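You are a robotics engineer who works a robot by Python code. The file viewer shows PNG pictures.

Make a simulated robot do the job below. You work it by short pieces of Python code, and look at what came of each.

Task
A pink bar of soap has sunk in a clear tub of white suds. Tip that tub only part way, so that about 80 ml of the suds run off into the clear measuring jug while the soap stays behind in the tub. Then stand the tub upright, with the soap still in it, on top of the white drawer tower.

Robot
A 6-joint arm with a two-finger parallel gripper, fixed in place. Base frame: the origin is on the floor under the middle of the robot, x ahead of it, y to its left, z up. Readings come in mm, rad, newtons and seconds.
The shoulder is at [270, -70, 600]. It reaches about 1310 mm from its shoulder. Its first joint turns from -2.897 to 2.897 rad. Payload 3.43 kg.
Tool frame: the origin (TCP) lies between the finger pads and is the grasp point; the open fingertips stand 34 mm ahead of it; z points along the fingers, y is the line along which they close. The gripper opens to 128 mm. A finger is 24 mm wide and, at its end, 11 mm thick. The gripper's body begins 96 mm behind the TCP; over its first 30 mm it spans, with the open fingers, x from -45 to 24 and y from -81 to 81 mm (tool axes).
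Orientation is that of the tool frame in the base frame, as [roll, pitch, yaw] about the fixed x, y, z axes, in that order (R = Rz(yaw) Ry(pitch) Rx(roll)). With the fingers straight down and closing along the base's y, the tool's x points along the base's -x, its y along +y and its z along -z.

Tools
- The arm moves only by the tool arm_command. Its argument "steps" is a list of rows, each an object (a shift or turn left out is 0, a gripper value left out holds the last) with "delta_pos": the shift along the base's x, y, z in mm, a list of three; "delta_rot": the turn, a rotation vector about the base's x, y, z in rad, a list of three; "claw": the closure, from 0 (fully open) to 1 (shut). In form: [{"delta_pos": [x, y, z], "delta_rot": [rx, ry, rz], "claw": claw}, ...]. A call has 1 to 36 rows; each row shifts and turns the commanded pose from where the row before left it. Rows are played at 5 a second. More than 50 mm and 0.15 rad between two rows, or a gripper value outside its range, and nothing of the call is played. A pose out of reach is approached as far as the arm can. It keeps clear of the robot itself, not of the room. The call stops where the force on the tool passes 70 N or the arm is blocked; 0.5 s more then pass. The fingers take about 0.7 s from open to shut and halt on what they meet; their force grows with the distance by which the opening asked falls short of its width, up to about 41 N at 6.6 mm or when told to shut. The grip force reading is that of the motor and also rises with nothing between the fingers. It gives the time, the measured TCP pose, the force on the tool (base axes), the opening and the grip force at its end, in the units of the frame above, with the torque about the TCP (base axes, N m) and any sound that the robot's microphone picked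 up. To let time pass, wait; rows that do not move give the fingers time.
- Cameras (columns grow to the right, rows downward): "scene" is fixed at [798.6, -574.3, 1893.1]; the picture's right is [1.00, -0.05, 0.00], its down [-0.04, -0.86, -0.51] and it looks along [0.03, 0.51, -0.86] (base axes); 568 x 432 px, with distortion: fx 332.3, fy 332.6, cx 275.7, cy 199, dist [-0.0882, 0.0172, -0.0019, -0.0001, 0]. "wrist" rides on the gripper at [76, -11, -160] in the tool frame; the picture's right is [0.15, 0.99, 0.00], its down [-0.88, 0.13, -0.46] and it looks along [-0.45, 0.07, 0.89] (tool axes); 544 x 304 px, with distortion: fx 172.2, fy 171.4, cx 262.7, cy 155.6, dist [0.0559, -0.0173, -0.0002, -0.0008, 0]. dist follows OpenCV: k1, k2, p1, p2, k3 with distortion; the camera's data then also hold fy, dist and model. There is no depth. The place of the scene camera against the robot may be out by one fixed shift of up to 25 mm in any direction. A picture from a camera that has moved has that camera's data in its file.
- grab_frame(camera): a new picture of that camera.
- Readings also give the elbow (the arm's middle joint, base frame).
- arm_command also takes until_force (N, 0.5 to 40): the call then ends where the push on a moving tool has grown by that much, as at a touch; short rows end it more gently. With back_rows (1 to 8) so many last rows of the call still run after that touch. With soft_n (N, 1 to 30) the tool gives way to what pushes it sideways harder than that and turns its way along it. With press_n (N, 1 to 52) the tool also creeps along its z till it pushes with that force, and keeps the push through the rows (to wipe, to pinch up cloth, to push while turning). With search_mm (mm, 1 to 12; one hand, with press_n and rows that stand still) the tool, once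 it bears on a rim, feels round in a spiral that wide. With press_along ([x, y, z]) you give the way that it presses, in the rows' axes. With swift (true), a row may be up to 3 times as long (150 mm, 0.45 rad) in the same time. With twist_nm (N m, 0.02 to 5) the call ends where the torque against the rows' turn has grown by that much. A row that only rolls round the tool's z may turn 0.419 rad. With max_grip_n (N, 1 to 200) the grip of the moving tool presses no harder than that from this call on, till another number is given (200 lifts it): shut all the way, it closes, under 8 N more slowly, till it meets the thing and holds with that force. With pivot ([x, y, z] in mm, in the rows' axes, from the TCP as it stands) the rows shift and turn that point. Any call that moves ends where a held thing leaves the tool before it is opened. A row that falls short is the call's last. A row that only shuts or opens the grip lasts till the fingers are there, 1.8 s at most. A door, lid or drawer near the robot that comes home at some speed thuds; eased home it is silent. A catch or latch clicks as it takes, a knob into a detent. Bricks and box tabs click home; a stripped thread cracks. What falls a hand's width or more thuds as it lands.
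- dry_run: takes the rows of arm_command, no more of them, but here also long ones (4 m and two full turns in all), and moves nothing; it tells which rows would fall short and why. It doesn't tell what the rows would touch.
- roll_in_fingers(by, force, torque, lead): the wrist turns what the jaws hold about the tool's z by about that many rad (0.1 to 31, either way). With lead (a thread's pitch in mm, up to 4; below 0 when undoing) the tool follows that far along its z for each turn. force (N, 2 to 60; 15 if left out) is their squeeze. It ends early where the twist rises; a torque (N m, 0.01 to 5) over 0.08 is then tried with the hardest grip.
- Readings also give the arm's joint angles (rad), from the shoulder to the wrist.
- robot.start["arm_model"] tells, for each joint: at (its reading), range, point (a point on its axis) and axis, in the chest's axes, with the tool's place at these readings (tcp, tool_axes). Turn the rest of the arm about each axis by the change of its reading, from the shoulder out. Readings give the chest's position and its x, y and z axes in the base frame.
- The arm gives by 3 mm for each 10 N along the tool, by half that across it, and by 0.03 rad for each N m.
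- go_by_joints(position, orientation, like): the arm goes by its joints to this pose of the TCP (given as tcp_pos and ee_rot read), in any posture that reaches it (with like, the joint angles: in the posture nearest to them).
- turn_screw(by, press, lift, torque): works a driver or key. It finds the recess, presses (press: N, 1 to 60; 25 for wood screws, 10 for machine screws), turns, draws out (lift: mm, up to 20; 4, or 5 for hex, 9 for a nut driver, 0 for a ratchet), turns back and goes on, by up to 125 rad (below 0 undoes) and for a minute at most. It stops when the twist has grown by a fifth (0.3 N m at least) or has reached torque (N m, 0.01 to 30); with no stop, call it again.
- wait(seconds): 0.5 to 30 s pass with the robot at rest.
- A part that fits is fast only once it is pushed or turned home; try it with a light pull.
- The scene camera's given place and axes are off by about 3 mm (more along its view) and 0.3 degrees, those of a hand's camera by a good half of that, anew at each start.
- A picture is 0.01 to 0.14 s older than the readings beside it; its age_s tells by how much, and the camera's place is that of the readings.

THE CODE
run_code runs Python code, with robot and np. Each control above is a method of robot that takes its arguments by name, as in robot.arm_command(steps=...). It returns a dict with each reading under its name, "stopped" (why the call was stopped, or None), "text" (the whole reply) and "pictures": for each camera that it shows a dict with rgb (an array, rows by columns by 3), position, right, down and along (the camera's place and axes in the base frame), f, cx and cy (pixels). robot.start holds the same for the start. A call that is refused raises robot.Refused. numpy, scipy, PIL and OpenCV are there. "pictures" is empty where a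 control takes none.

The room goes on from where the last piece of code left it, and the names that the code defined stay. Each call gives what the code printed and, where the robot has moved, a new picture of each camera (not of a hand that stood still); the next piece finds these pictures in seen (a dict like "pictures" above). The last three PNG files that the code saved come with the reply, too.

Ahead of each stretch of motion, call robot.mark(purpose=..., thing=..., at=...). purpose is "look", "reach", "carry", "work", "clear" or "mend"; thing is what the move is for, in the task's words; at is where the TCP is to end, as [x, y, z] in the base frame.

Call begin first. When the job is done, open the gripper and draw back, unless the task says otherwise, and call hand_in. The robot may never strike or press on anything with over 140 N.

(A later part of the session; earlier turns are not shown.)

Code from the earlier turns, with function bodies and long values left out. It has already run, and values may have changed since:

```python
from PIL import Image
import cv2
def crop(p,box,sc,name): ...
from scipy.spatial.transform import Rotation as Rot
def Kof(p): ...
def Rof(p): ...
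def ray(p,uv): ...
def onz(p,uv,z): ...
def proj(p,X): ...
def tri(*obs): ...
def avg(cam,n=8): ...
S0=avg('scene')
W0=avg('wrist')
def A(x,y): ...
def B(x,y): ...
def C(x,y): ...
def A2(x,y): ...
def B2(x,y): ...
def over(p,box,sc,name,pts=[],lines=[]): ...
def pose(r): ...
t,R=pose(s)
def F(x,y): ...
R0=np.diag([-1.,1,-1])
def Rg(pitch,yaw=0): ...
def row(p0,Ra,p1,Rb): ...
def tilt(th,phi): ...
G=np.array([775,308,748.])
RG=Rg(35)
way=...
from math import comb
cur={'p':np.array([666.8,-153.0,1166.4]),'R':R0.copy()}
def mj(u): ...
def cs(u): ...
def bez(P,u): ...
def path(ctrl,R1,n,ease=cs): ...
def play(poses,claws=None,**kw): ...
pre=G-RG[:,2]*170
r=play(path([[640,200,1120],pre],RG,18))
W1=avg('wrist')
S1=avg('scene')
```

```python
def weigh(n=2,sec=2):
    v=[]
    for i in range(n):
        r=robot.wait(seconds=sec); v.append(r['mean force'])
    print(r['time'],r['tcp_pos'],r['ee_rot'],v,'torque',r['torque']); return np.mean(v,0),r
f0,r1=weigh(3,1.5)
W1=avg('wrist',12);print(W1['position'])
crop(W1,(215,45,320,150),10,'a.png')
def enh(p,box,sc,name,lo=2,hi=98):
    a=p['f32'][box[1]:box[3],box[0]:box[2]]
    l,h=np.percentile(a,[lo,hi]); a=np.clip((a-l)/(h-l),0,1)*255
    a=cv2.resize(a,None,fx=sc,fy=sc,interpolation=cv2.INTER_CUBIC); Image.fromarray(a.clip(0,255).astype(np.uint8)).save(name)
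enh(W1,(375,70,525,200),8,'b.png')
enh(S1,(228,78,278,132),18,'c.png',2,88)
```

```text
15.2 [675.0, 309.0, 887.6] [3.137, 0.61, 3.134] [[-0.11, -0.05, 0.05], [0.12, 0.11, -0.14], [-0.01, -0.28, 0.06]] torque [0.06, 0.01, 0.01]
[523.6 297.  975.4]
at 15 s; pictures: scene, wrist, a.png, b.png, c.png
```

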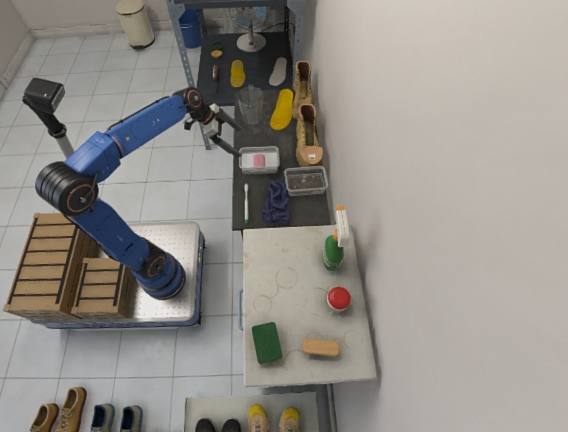

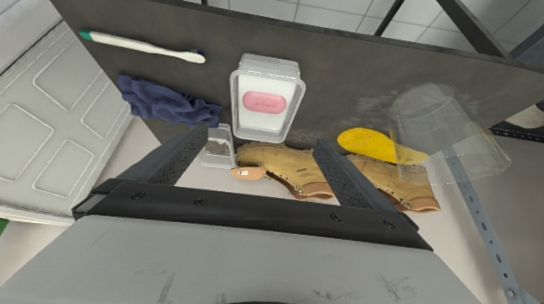

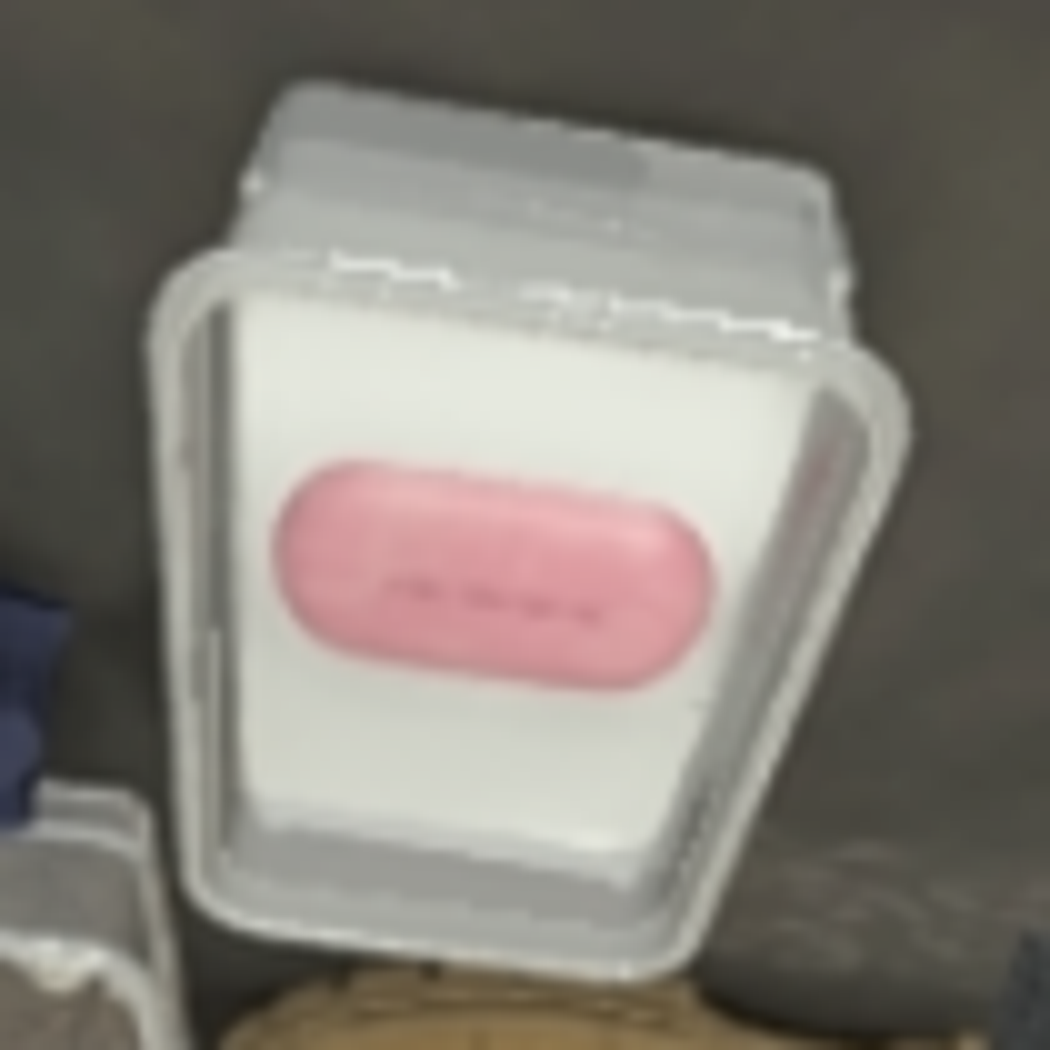

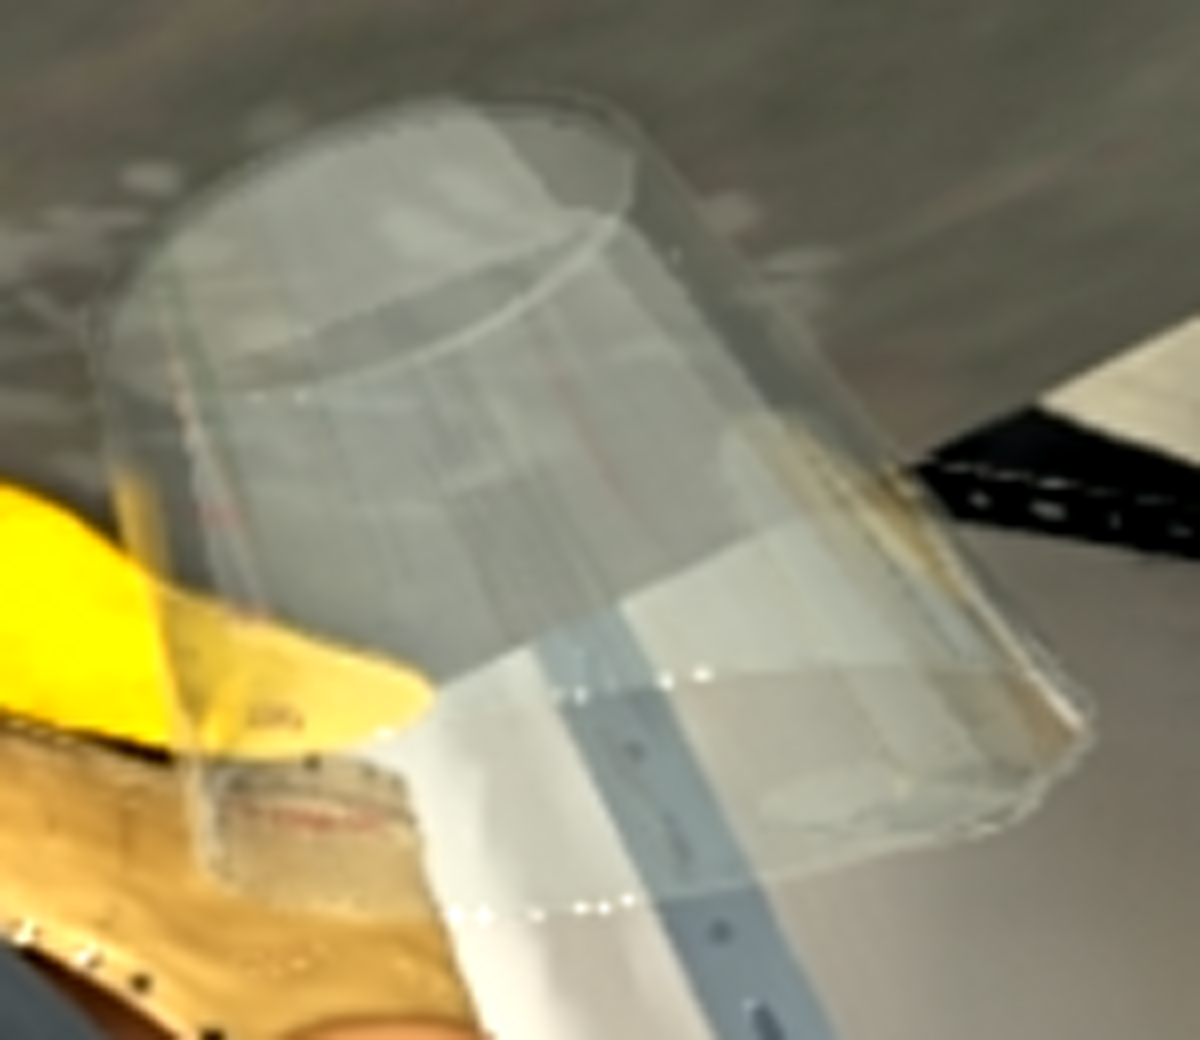

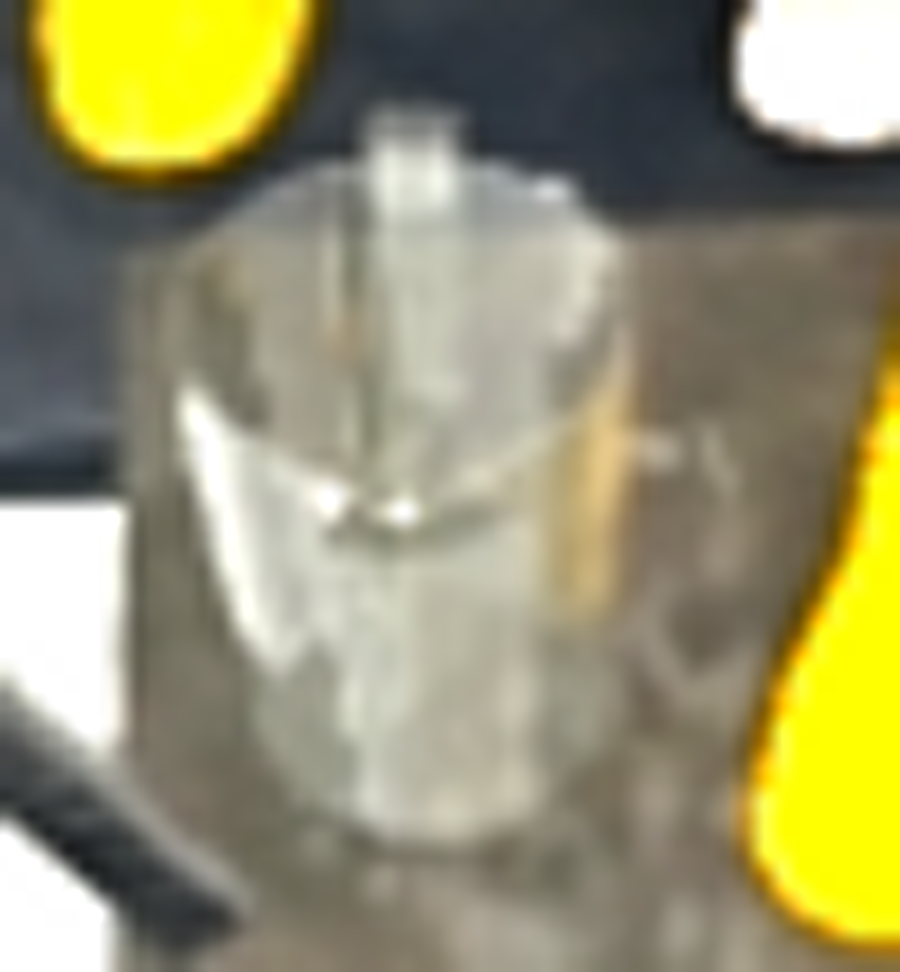

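```python
from scipy.optimize import least_squares
def mk(x0,y0,sc): return lambda x,y:(x0+(x+.5)/sc-.5,y0+(y+.5)/sc-.5)
D=mk(215,45,10);E=mk(375,70,8);H=mk(228,78,18);Q=mk(0,0,2.8)
print('green',tri((W1,Q(223,94)),(W0,B(191,216))),tri((W1,Q(223,94)),(S0,A(279,983))))
print('head',tri((W1,Q(574,168)),(W0,B(454,252))),tri((W1,Q(574,168)),(S0,A(277,741))))
print('soap',tri((W1,D(495,600)),(W0,B2(246,258))),tri((W1,D(495,600)),(S0,A2(340,858))))
def sd(X,q):
    cx,cy,yaw,a,b,rr=q[:6]; c,s_=np.cos(yaw),np.sin(yaw)
    u=np.array([c*(X[0]-cx)+s_*(X[1]-cy),-s_*(X[0]-cx)+c*(X[1]-cy)])
    d=np.abs(u)-np.array([a-rr,b-rr]); return np.linalg.norm(np.maximum(d,0))+min(d.max(),0)-rr
o1=[(W1,D(*u),1) for u in [(145,340),(153,480),(168,680),(182,860),(200,912),(260,938),(450,962),(620,984),(680,968),(712,915),(800,710),(880,520),(911,430),(895,375),(850,342),(220,249),(170,275)]]
o0=[(W0,B2(*u),.4) for u in [(468,150),(440,122),(400,290),(330,410),(290,437),(200,430),(120,421),(100,400)]]
os_=[(S0,A2(*u),.3) for u in [(140,780),(141,900),(200,718),(350,714),(480,710),(541,770),(546,880)]]
for obs in (o1+o0,o1+os_,o1+o0+os_):
    f=least_squares(lambda q:[w*sd(onz(p,u,q[6]),q) for p,u,w in obs],[769,308,0,85,55,15,760]); print(f.x.round(3),np.abs(f.fun).max().round(1))
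qt=f.x
zr=qt[6]
print('inner',[onz(W1,D(*u),zr).round(1)[:2] for u in [(182,370),(205,840),(400,930),(660,945),(870,450),(500,328)]])
for z in (700,705):print('bottom',[onz(W1,D(*u),z).round(1) for u in [(300,82),(560,122),(815,168)]])
for z in (715,720,725):print('liq',[onz(W1,D(*u),z).round(1) for u in [(233,320),(243,780),(440,825),(660,840),(810,400)]])
# jug
j1=[(W1,E(*u),1) for u in [(455,914),(537,915),(628,900),(800,868),(960,830),(560,694),(668,680),(702,674),(900,662)]]
j0=[(W0,B2(*u),.5) for u in [(1032,304),(998,325),(1150,262),(1235,300),(1020,497),(1100,480)]]
js=[(S1,H(*u),.4) for u in [(165,330),(210,235),(320,172),(550,185),(630,300),(590,400),(215,420)]]
for obs in (j1+j0,j1+js,j1+j0+js):
    f=least_squares(lambda q:[w*(np.linalg.norm(onz(p,u,q[3])[:2]-q[:2])-q[2]) for p,u,w in obs],[737,580,55,856]); print('jug rim',f.x.round(1),f.fun.round(0))
qj=f.x
jb=[(W1,E(*u),1) for u in [(110,330),(170,245),(290,155),(430,103),(560,112),(632,170),(610,230),(480,325),(300,392),(170,395)]]
for z in (703,708):
    f=least_squares(lambda q:[w*(np.linalg.norm(onz(p,u,z)[:2]-q[:2])-q[2]) for p,u,w in jb],[737,580,45]); print('jug base',z,f.x.round(1),f.fun.round(0))
def circ(c,r_,z): a=np.linspace(0,2*np.pi,73); return np.c_[c[0]+r_*np.cos(a),c[1]+r_*np.sin(a),np.full(73,z)]
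def rrect(a,b,rr,z=0):
    P=[]
    for k,(sx,sy) in enumerate([(1,1),(-1,1),(-1,-1),(1,-1)]):
        for an in np.linspace(k*np.pi/2,(k+1)*np.pi/2,10): P.append([sx*(a-rr)+rr*np.cos(an),sy*(b-rr)+rr*np.sin(an),z])
    return np.array(P+[P[0]])
rim=rrect(*qt[3:6])@Rot.from_euler('z',qt[2]).as_matrix().T+[qt[0],qt[1],qt[6]]
LL=[rim,circ(qj,qj[2],qj[3]),circ(f.x,f.x[2],708)]
over(W1,(215,40,530,200),4.5,'a.png',lines=LL);over(S0,(225,75,305,185),9,'b.png',lines=LL);over(W0,(350,105,544,205),7,'c.png',lines=LL)
```

```text
green (array([710.6,  16.1, 705.4]), [0.2, 0.2]) (array([709.5,  18.9, 707.9]), [0.4, 0.4])
head (array([709.1, 203.9, 715.5]), [1.3, 1.3]) (array([709.8, 204.8, 716.8]), [0.2, 0.2])
soap (array([768. , 308.7, 734.4]), [0.0, 0.0]) (array([767.3, 308.6, 735. ]), [0.1, 0.1])
[7.69913e+02 3.07919e+02 3.00000e-03 8.66980e+01 5.73150e+01 1.87530e+01
 7.60001e+02] 1.9
[768.361 307.781   0.     86.147  56.868  18.613 761.298] 1.0
[7.69407e+02 3.07935e+02 2.00000e-03 8.65090e+01 5.72690e+01 1.88270e+01
 7.60475e+02] 1.7
inner [array([705.2, 256. ]), array([821.4, 256.2]), array([845.1, 299. ]), array([837.3, 356.3]), array([700.4, 359.1]), array([689.5, 301.7])]
bottom [array([697.9, 265.7, 700. ]), array([697.2, 307.8, 700. ]), array([697.8, 350.2, 700. ])]
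bottom [array([694.7, 266.3, 705. ]), array([694. , 307.6, 705. ]), array([694.7, 349.2, 705. ])]
liq [array([731.6, 256.6, 715. ]), array([858.1, 257.4, 715. ]), array([864.9, 305.6, 715. ]), array([858.9, 359.3, 715. ]), array([729.3, 358.6, 715. ])]
liq [array([727.6, 257.4, 720. ]), array([851.7, 258.1, 720. ]), array([858.3, 305.5, 720. ]), array([852.4, 358.1, 720. ]), array([725.4, 357.5, 720. ])]
liq [array([723.6, 258.2, 725. ]), array([845.3, 258.9, 725. ]), array([851.8, 305.3, 725. ]), array([846. , 356.9, 725. ]), array([721.4, 356.3, 725. ])]
jug rim [741.4 600.2  59.  844.6] [-1.  3. -2. -2.  2.  1. -1. -0. -1.  0.  1.  0.  1. -1.  2.]
jug rim [738.5 596.3  58.1 846.4] [-1.  3. -2. -2.  2.  1. -1. -0. -1.  1. -0. -0.  1. -0. -0.  0.]
jug rim [739.9 598.3  58.6 845.5] [-1.  2. -2. -2.  2.  1. -1. -0. -1. -0.  1. -0.  1.  0.  2.  1.  0. -0.
 -0. -1. -1.  1.]
jug base 703 [741.3 600.5  46.5] [-0. -3.  1.  3. -1. -0.  0. -1.  1.  1.]
jug base 708 [737.3 595.   45.7] [-0. -3.  1.  3. -1. -0.  0. -1.  1.  1.]
at 15 s; pictures: a.png, b.png, c.png
```

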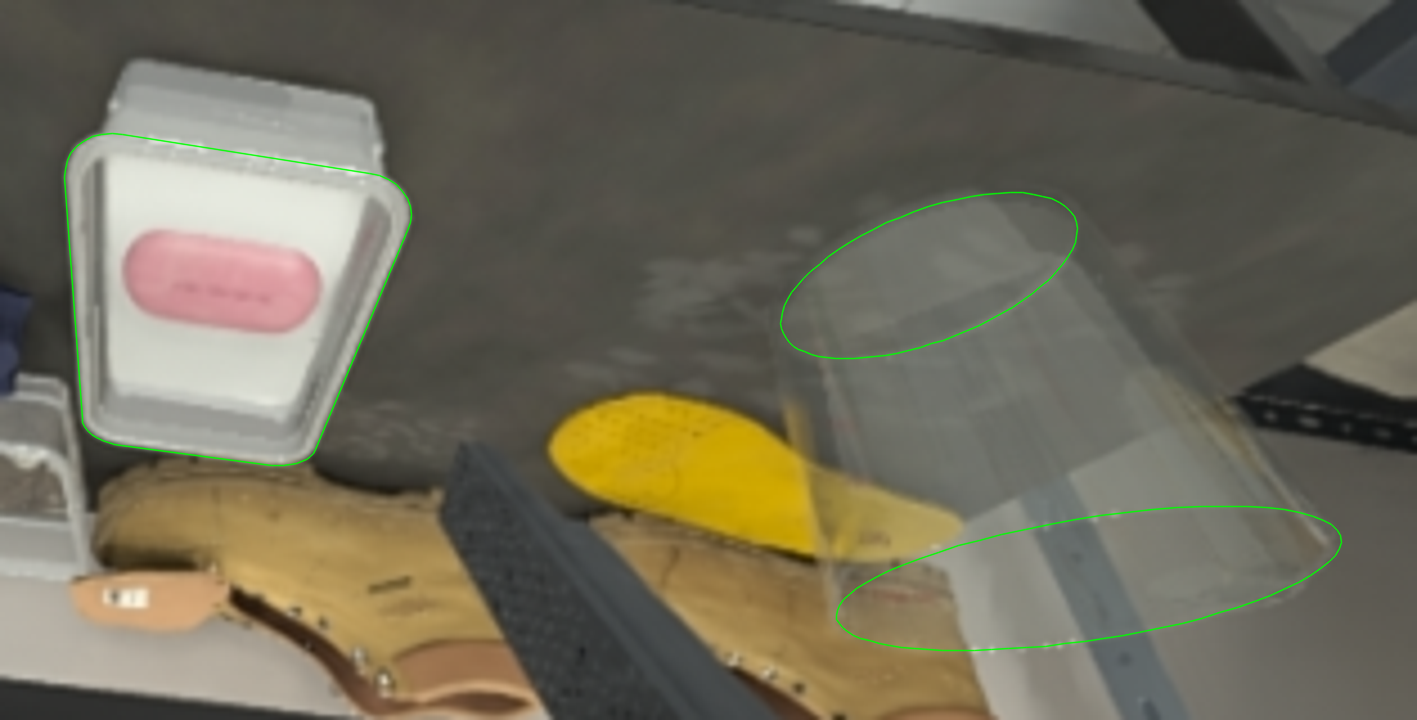

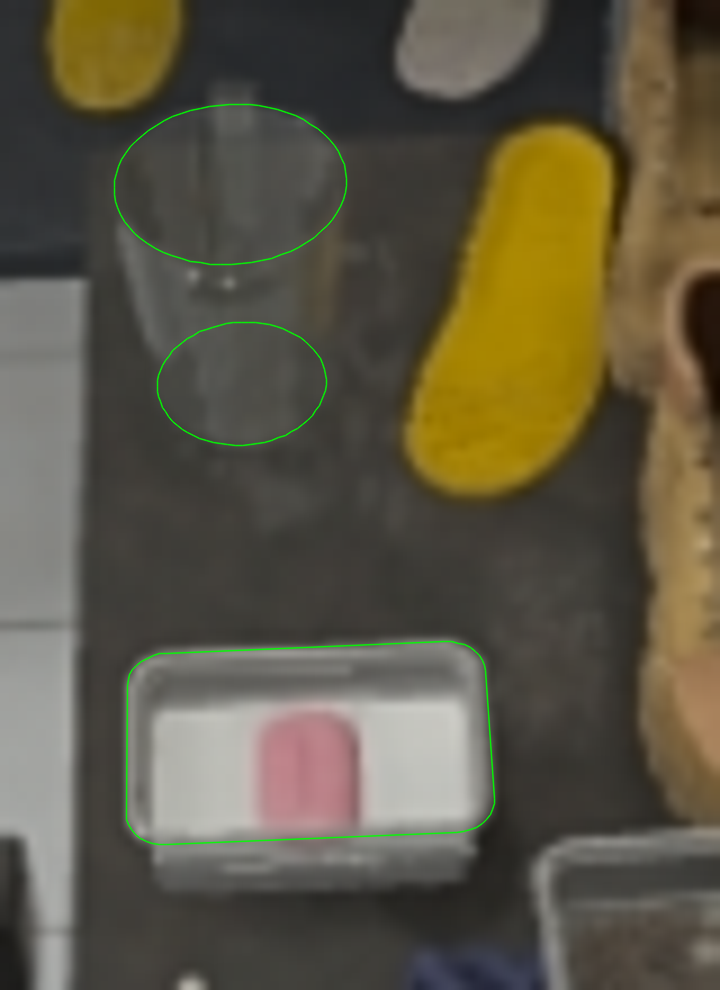

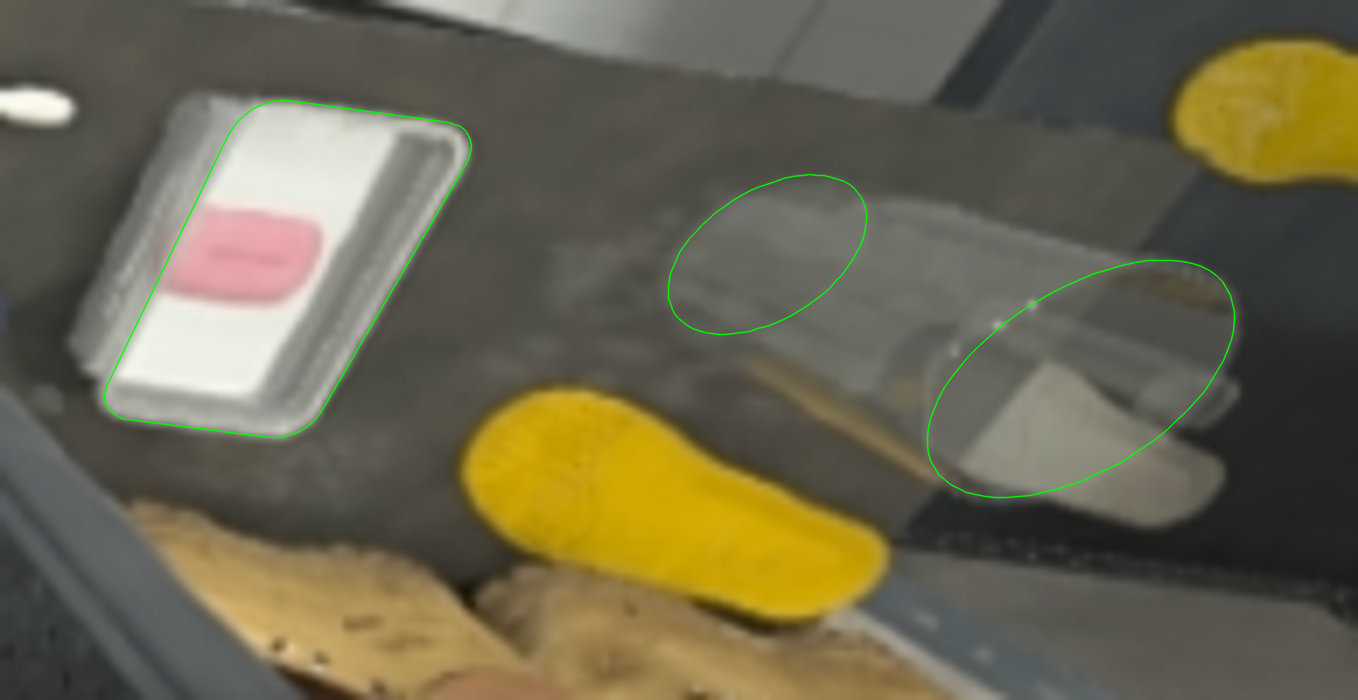

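```python
G=np.array([778,307.4,748.])
robot.mark(purpose='reach',thing='clear tub of white suds',at=G.tolist())
r=play(path([G],RG,12))
print(r['text'])
W2=avg('wrist',6);r2=r
over(W2,(90,0,450,230),4,'a.png',lines=[rim])
```

```text
time: 17.9
tcp_pos: [777.3, 309.8, 749.7]
ee_rot: [3.14, 0.61, 3.139]
ft_force: [0.3, -0.3, -0.1]
torque: [0.01, 0.01, -0.02]
opening: 128.0
grasp_force: 0.2
joint angles: [-0.81, 0.066, 0.0, 2.042, -0.693, 0.709, 1.276]
elbow: [324.9, -8.5, 1168.0]
joints allow a turn about the tool's z of: [1.745, -4.189]
chest position: [271.7, 0.6, 598.1]
chest axes: [[1.0, 0.0, -0.0015], [0.0, 1.0, -0.0003], [0.0015, 0.0003, 1.0]]
at 18 s; pictures: scene, wrist, a.png
```

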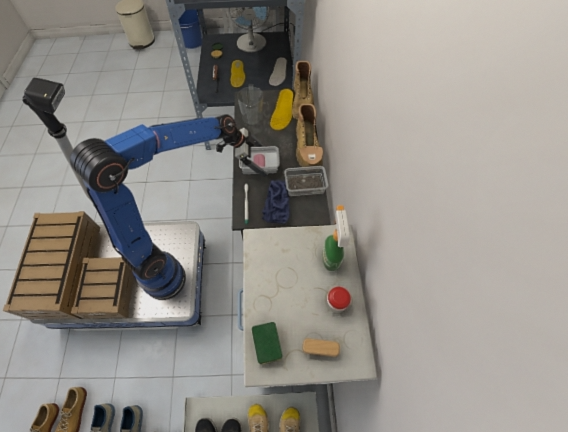

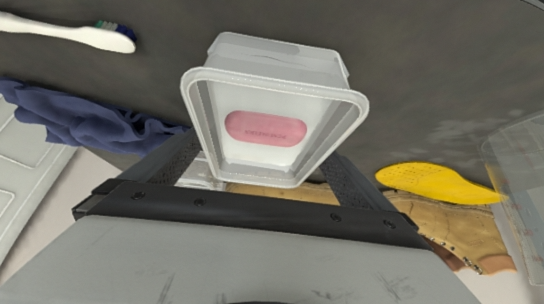

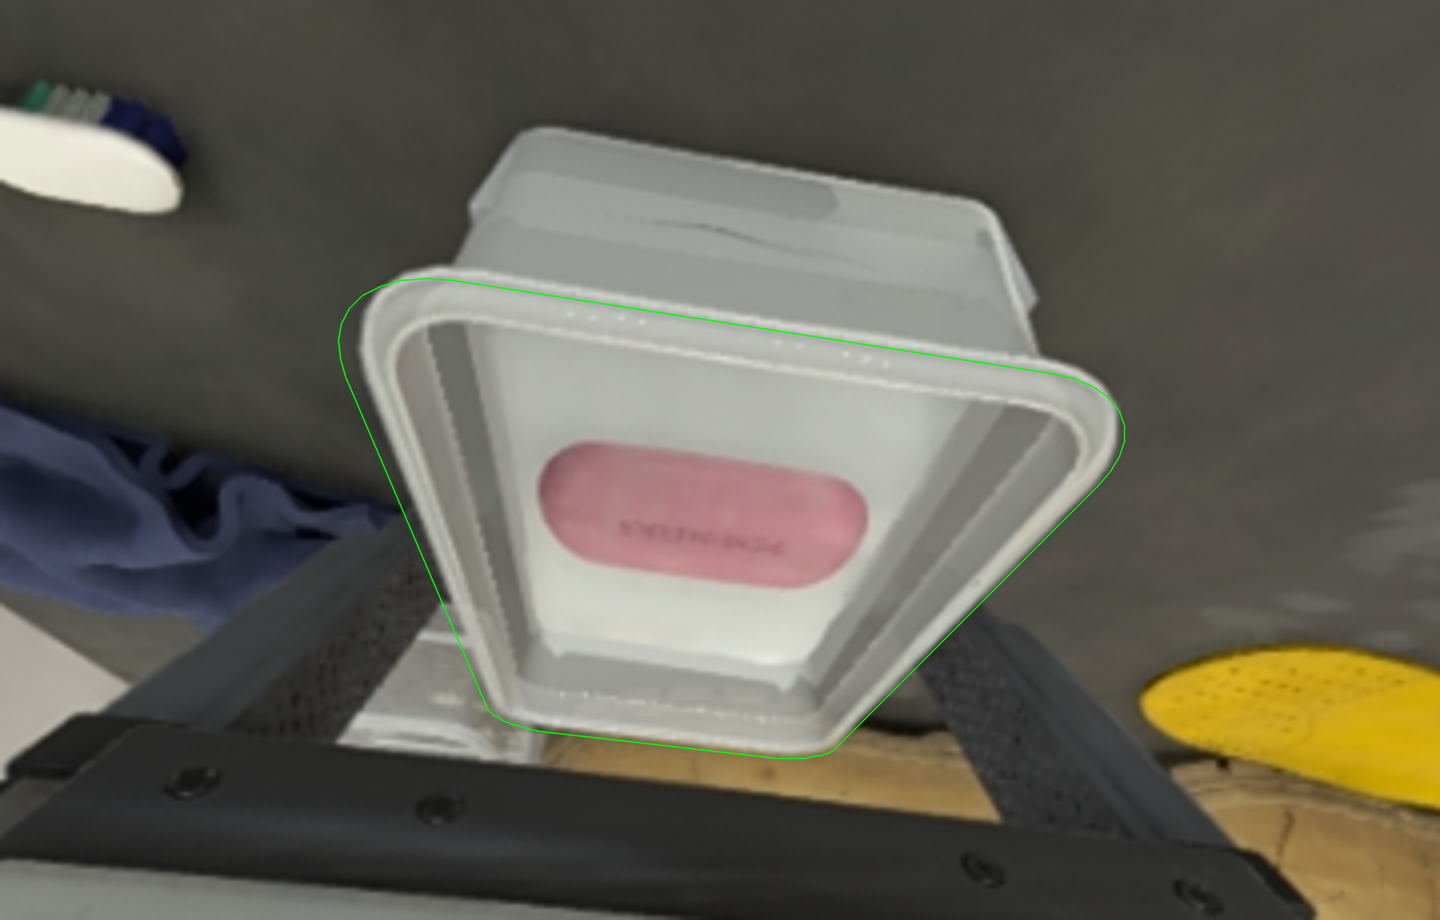

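```python
r=robot.arm_command(steps=[{'claw':1.0}],max_grip_n=28)
print(r['text'])
W3=avg('wrist',6);r3=r
crop(W3,(160,15,390,205),6,'a.png')
crop(W2,(160,15,390,205),6,'b.png')
```

```text
time: 20.0
tcp_pos: [776.8, 309.8, 750.6]
ee_rot: [-3.138, 0.613, 3.141]
ft_force: [0.2, 0.5, 2.5]
mean force: [0.25, -0.39, 2.02]
torque: [0.03, -0.08, 0.04]
opening: 109.2
grasp_force: 26.2
joint angles: [-0.812, 0.065, 0.0, 2.042, -0.7, 0.712, 1.278]
elbow: [324.9, -8.5, 1168.0]
joints allow a turn about the tool's z of: [1.745, -4.189]
chest position: [271.6, 0.6, 598.1]
chest axes: [[1.0, 0.0, -0.0014], [0.0, 1.0, -0.0001], [0.0014, 0.0001, 1.0]]
at 20 s; pictures: scene, wrist, a.png, b.png
```

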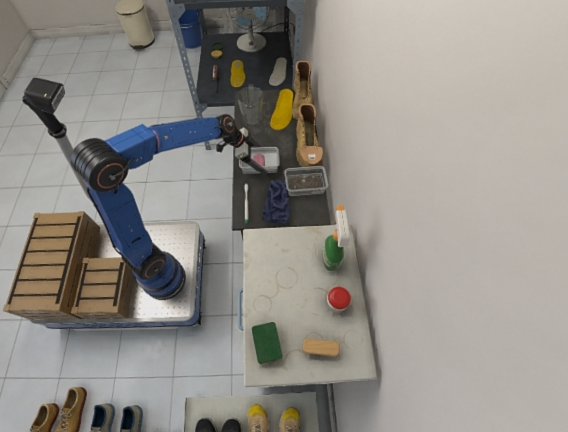

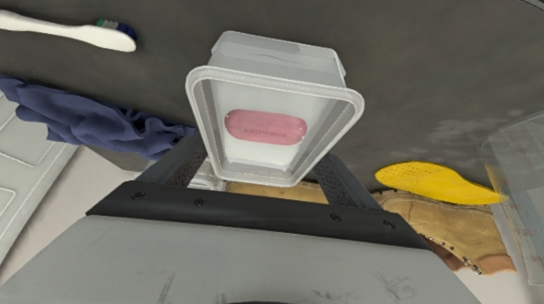

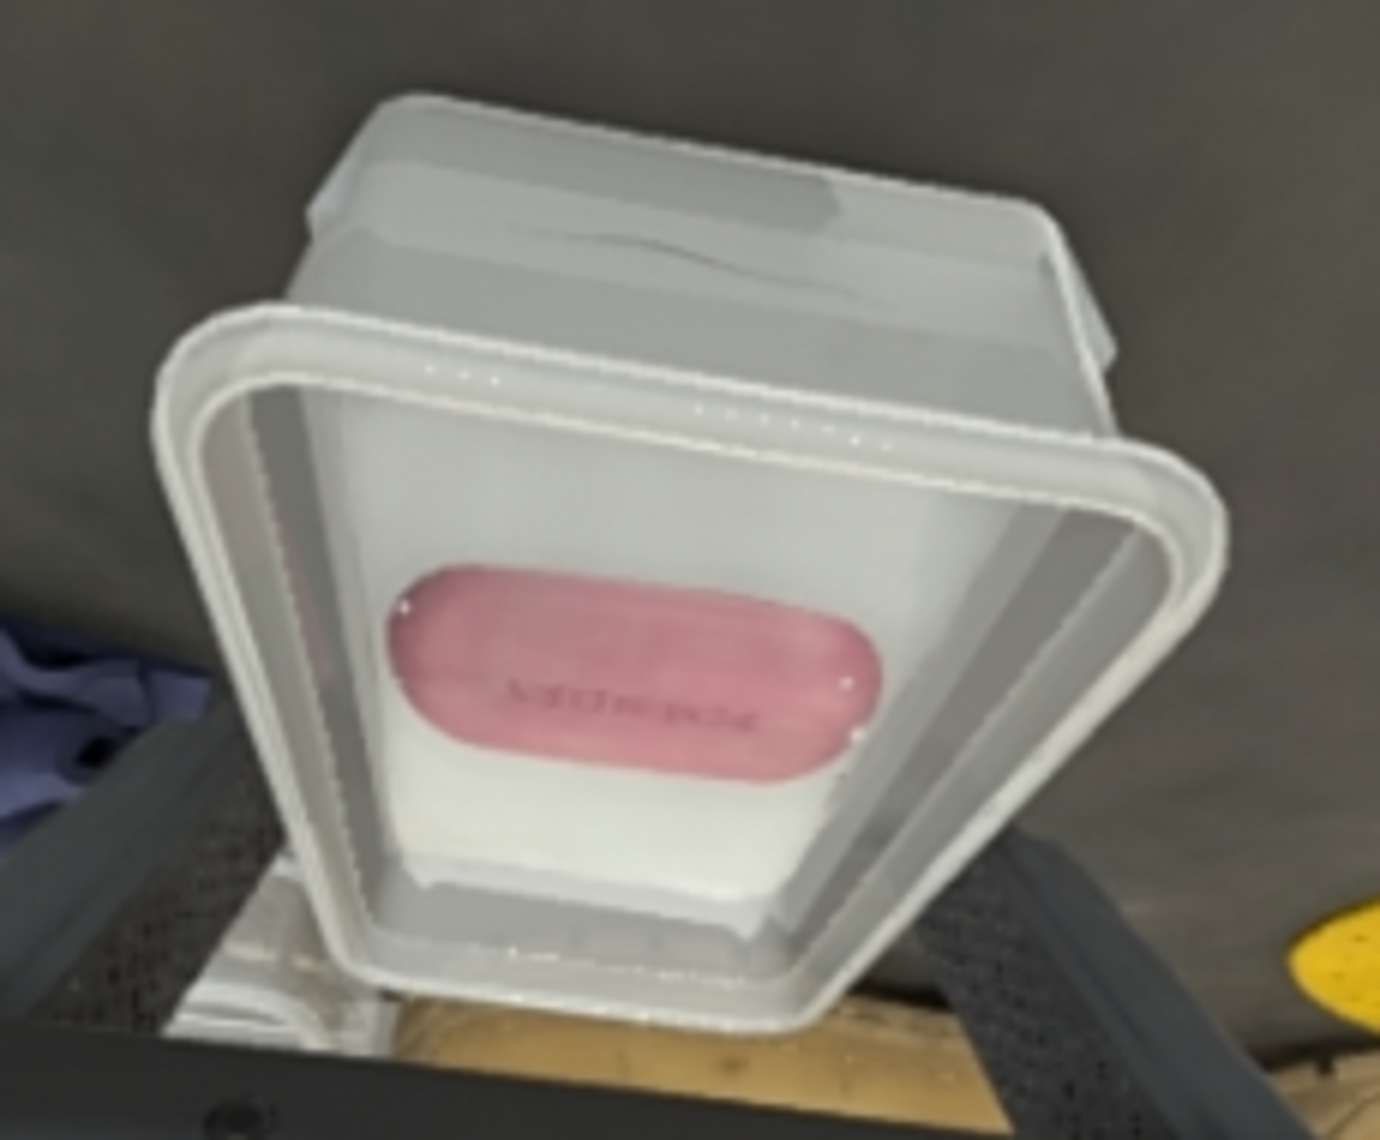

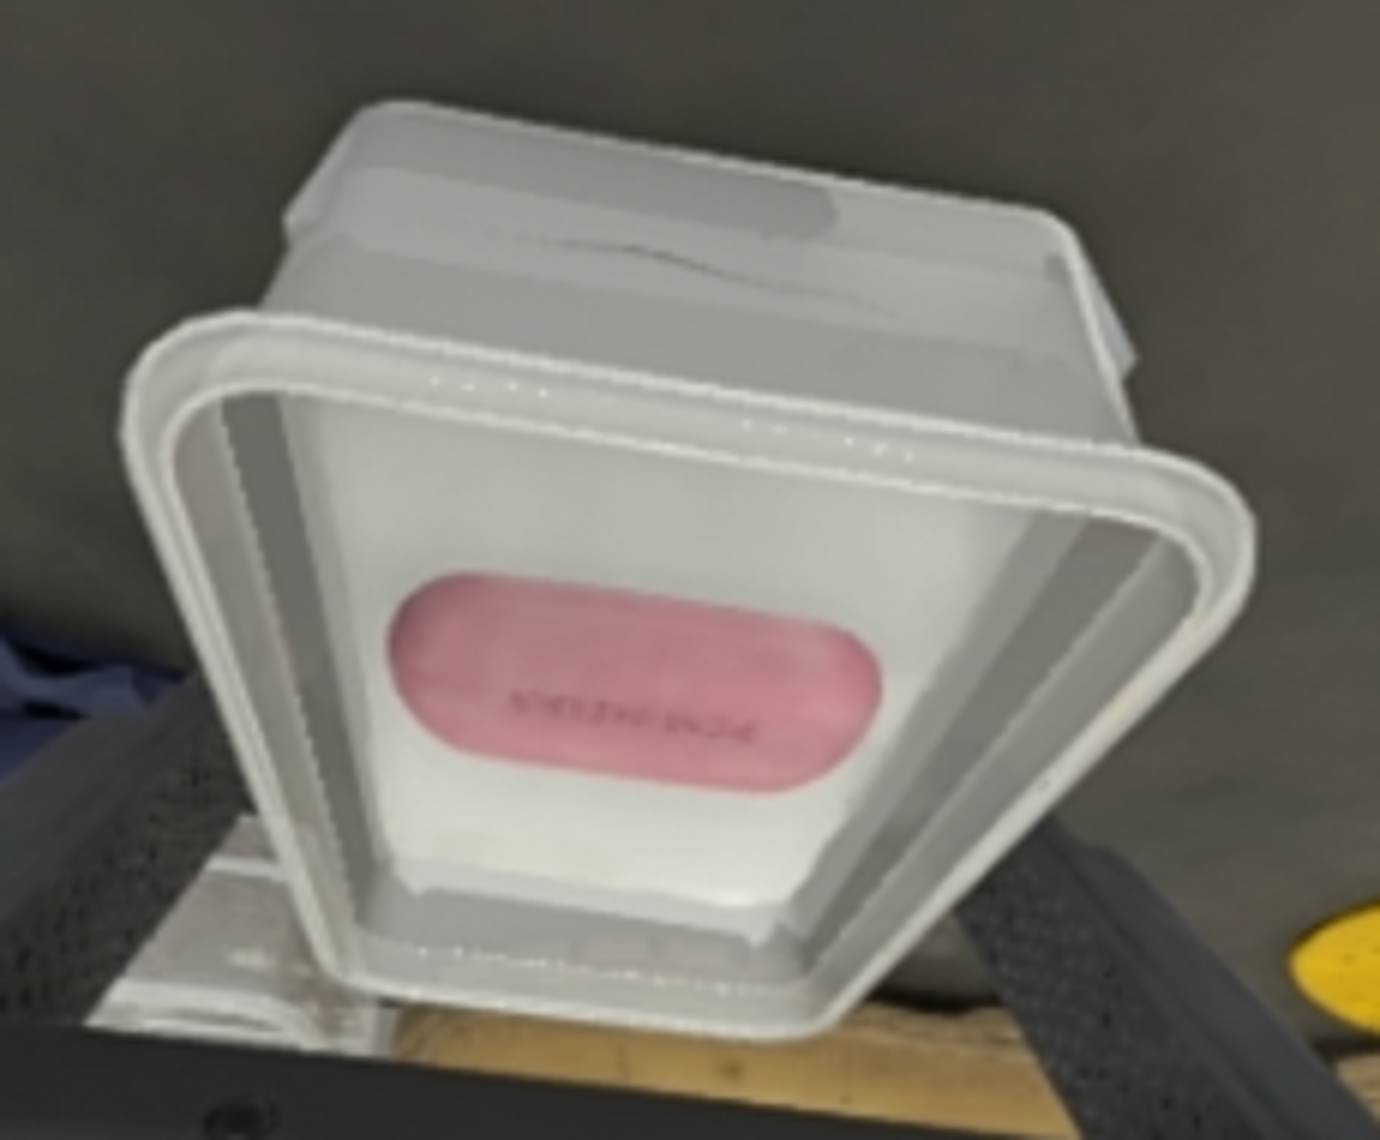

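```python
r=robot.arm_command(steps=[{'claw':1.0},{},{}],max_grip_n=16)
print(r['text'])
W4=avg('wrist',6);r4=r
crop(W4,(160,15,390,205),6,'a.png')
```

```text
time: 21.1
tcp_pos: [776.8, 309.5, 750.5]
ee_rot: [-3.138, 0.613, 3.14]
ft_force: [0.9, 1.3, 2.2]
mean force: [0.21, -0.16, 3.13]
torque: [0.02, -0.01, -0.12]
opening: 110.3
grasp_force: 18.3
joint angles: [-0.812, 0.065, 0.0, 2.042, -0.698, 0.712, 1.278]
elbow: [323.9, -10.7, 1166.5]
joints allow a turn about the tool's z of: [1.745, -4.189]
chest position: [271.6, 0.7, 598.1]
chest axes: [[1.0, 0.0001, -0.0014], [-0.0001, 1.0, -0.0002], [0.0014, 0.0002, 1.0]]
at 21 s; pictures: scene, wrist, a.png
```

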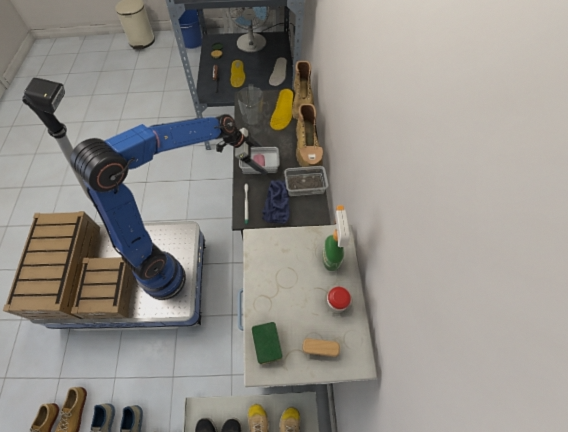

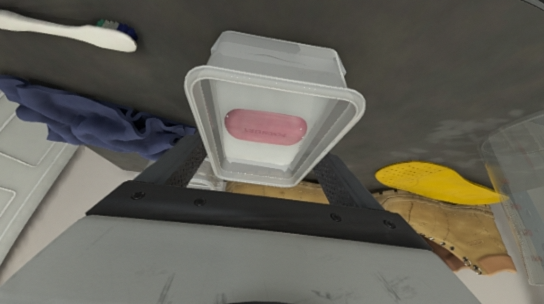

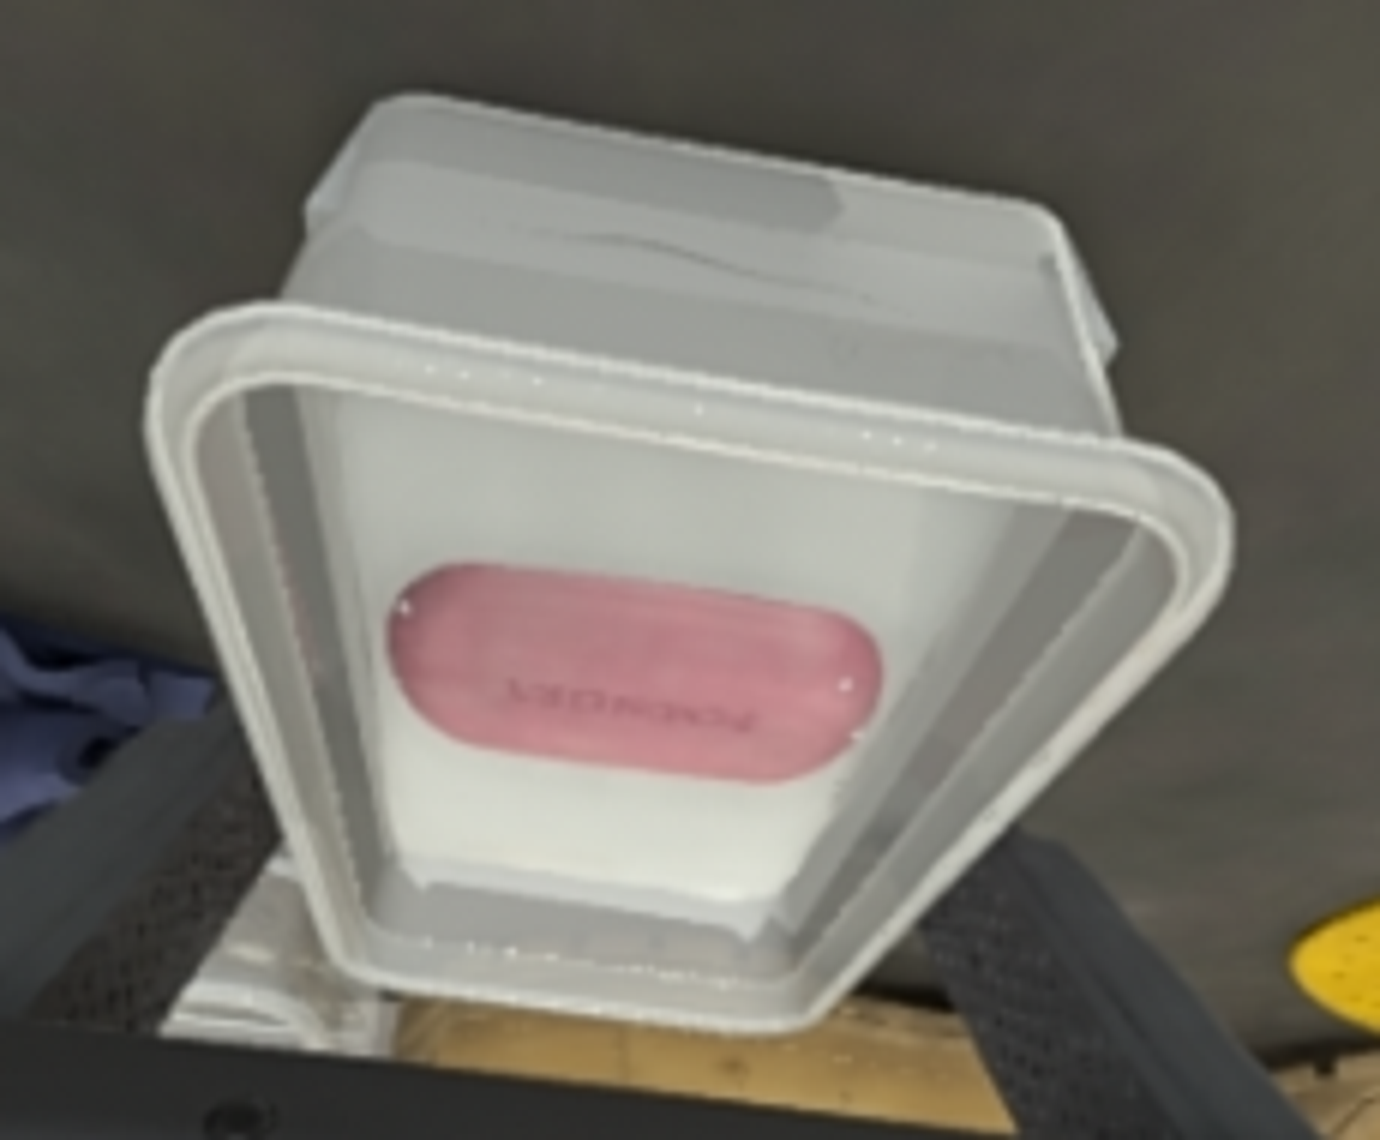

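```python
J=mk(160,15,6)
for n,a,b in [('near R',(243,185),(284,220)),('near L',(853,280),(1137,358)),('far R',(256,832),(412,895)),('far L',(630,889),(765,947))]:
    print(n,tri((W1,D(*a)),(W2,J(*b))),[onz(W2,J(*b),z).round(1) for z in (718,722,726)])
print('soap',tri((W1,D(495,600)),(W2,J(635,716))))
i2=[(W2,J(*u),1) for u in [(300,391),(600,444),(1000,502),(1100,517),(1170,545),(1198,590),(1180,630),(1000,805),(830,970),(730,988),(450,952),(340,915),(255,690),(176,470),(190,420),(235,398)]]
i1=[(W1,D(*u),.6) for u in [(182,370),(205,840),(870,450),(500,328),(300,298),(760,370),(700,880)]]
f=least_squares(lambda q:[w*sd(onz(p,u,q[6]),q) for p,u,w in i1+i2],[769,308,0,80,50,12,760]); print('inner rim',f.x.round(3),f.fun.round(1)); qi=f.x
for z in (696,700,704): print(z,onz(W2,J(730,156),z).round(1),onz(W1,D(560,122),z).round(1))
# jug in W2
enh(W2,(450,90,544,290),6,'a.png')
over(W2,(450,90,544,290),6,'b.png',lines=[circ(qj,qj[2],qj[3]),circ(qj,46.5,704)])
```

```text
near R (array([699.1, 260.1, 723.5]), [1.1, 1.1]) [array([701.4, 258.7, 718. ]), array([698.8, 260. , 722. ]), array([696.1, 261.4, 726. ])]
near L (array([693.6, 354.9, 730.8]), [0.8, 0.8]) [array([701.1, 361.4, 718. ]), array([698.5, 359.3, 722. ]), array([695.8, 357.1, 726. ])]
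far R (array([856.6, 264.5, 731.2]), [1.8, 1.8]) [array([887. , 262.2, 718. ]), array([878.1, 263.4, 722. ]), array([869.1, 264.7, 726. ])]
far L (array([849.4, 351.7, 737.4]), [0.8, 0.8]) [array([892.9, 362.9, 718. ]), array([883.8, 360.7, 722. ]), array([874.6, 358.5, 726. ])]
soap (array([773. , 309.5, 729.4]), [0.6, 0.6])
inner rim [ 7.33319e+02  3.05689e+02 -5.00000e-03  6.36390e+01  3.33870e+01
  6.08300e+00  7.82704e+02] [  7.4   6.9   8.   -1.6  -1.1  -1.4   8.4   0.4   0.2   0.5   0.5  -0.2
   1.3   2.4   1.1  -1.4 -12.6 -14.    0.2   2.    2.6   1.2   0.1]
696 [697.9 309.6 696. ] [699.7 308.  696. ]
700 [695.7 309.3 700. ] [697.2 307.8 700. ]
704 [693.6 309.  704. ] [694.6 307.6 704. ]
at 21 s; pictures: a.png, b.png
```

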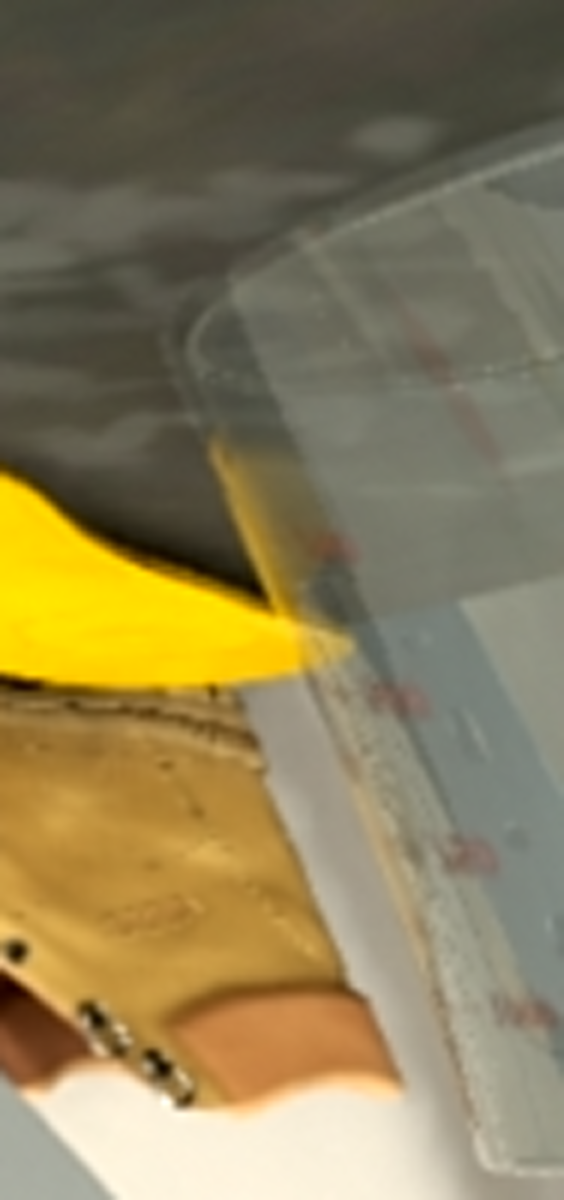

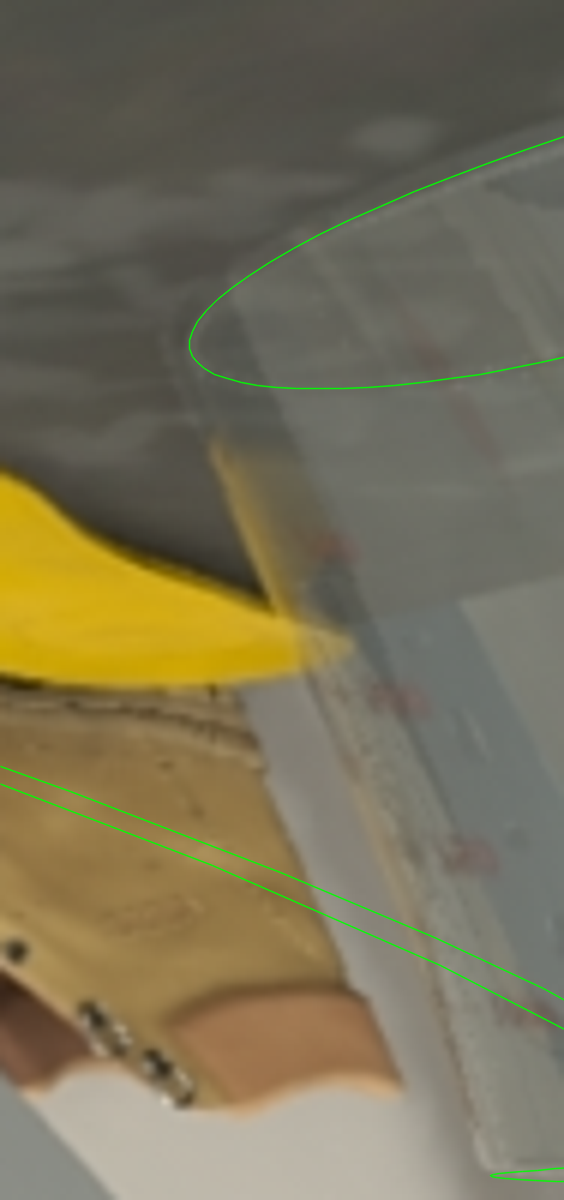

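```python
tg,Rgm=pose(r4)
T0=np.array([771,309.3,760.])
robot.mark(purpose='carry',thing='clear tub of white suds',at=[668,640,905])
r=play(path([G+[0,0,50],G+[-25,20,110]],RG,11,mj))
print(r['text'])
W5=avg('wrist',4);r5=r
crop(W5,(160,15,390,205),6,'a.png')
gx,gy,gz=np.meshgrid(np.arange(-81,82,2.),np.arange(-51,52,2.),np.arange(-57.75,0,.5),indexing='ij')
ins=(np.abs(gx)<80+gz*5/58)&(np.abs(gy)<49+gz*5/58)
def cap(th,phi,soap=None):
    up=tilt(th,phi)[2]; h=gx*up[0]+gy*up[1]+gz*up[2]; lv=(rrect(80,49,6)@up).min()
    m=ins&(h<lv)
    if soap is not None: m&=~((np.abs(gx-soap)<22)&(np.abs(gy)<36)&(gz<-33))
    return m.sum()*2/1000
for th in range(12,36,2): print(th,[round(cap(th,-33,sp)) for sp in (None,0,52)])
```

```text
time: 23.7
tcp_pos: [751.8, 328.6, 859.4]
ee_rot: [-3.138, 0.613, 3.14]
ft_force: [-0.2, 0.1, -3.4]
torque: [0.0, -0.04, -0.02]
opening: 110.1
grasp_force: 18.4
joint angles: [-0.873, -0.002, 0.0, 1.883, -0.588, 0.929, 1.154]
elbow: [300.7, -33.3, 1171.1]
joints allow a turn about the tool's z of: [1.745, -4.014]
chest position: [271.7, 0.6, 598.1]
chest axes: [[1.0, 0.0, -0.0015], [0.0, 1.0, -0.0003], [0.0015, 0.0003, 1.0]]
12 [543, 464, 464]
14 [494, 415, 415]
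16 [446, 367, 367]
18 [397, 320, 317]
20 [348, 276, 269]
22 [303, 239, 224]
24 [263, 210, 184]
26 [229, 187, 151]
28 [201, 169, 124]
30 [176, 154, 102]
32 [154, 140, 83]
34 [135, 126, 68]
at 24 s; pictures: scene, wrist, a.png
```

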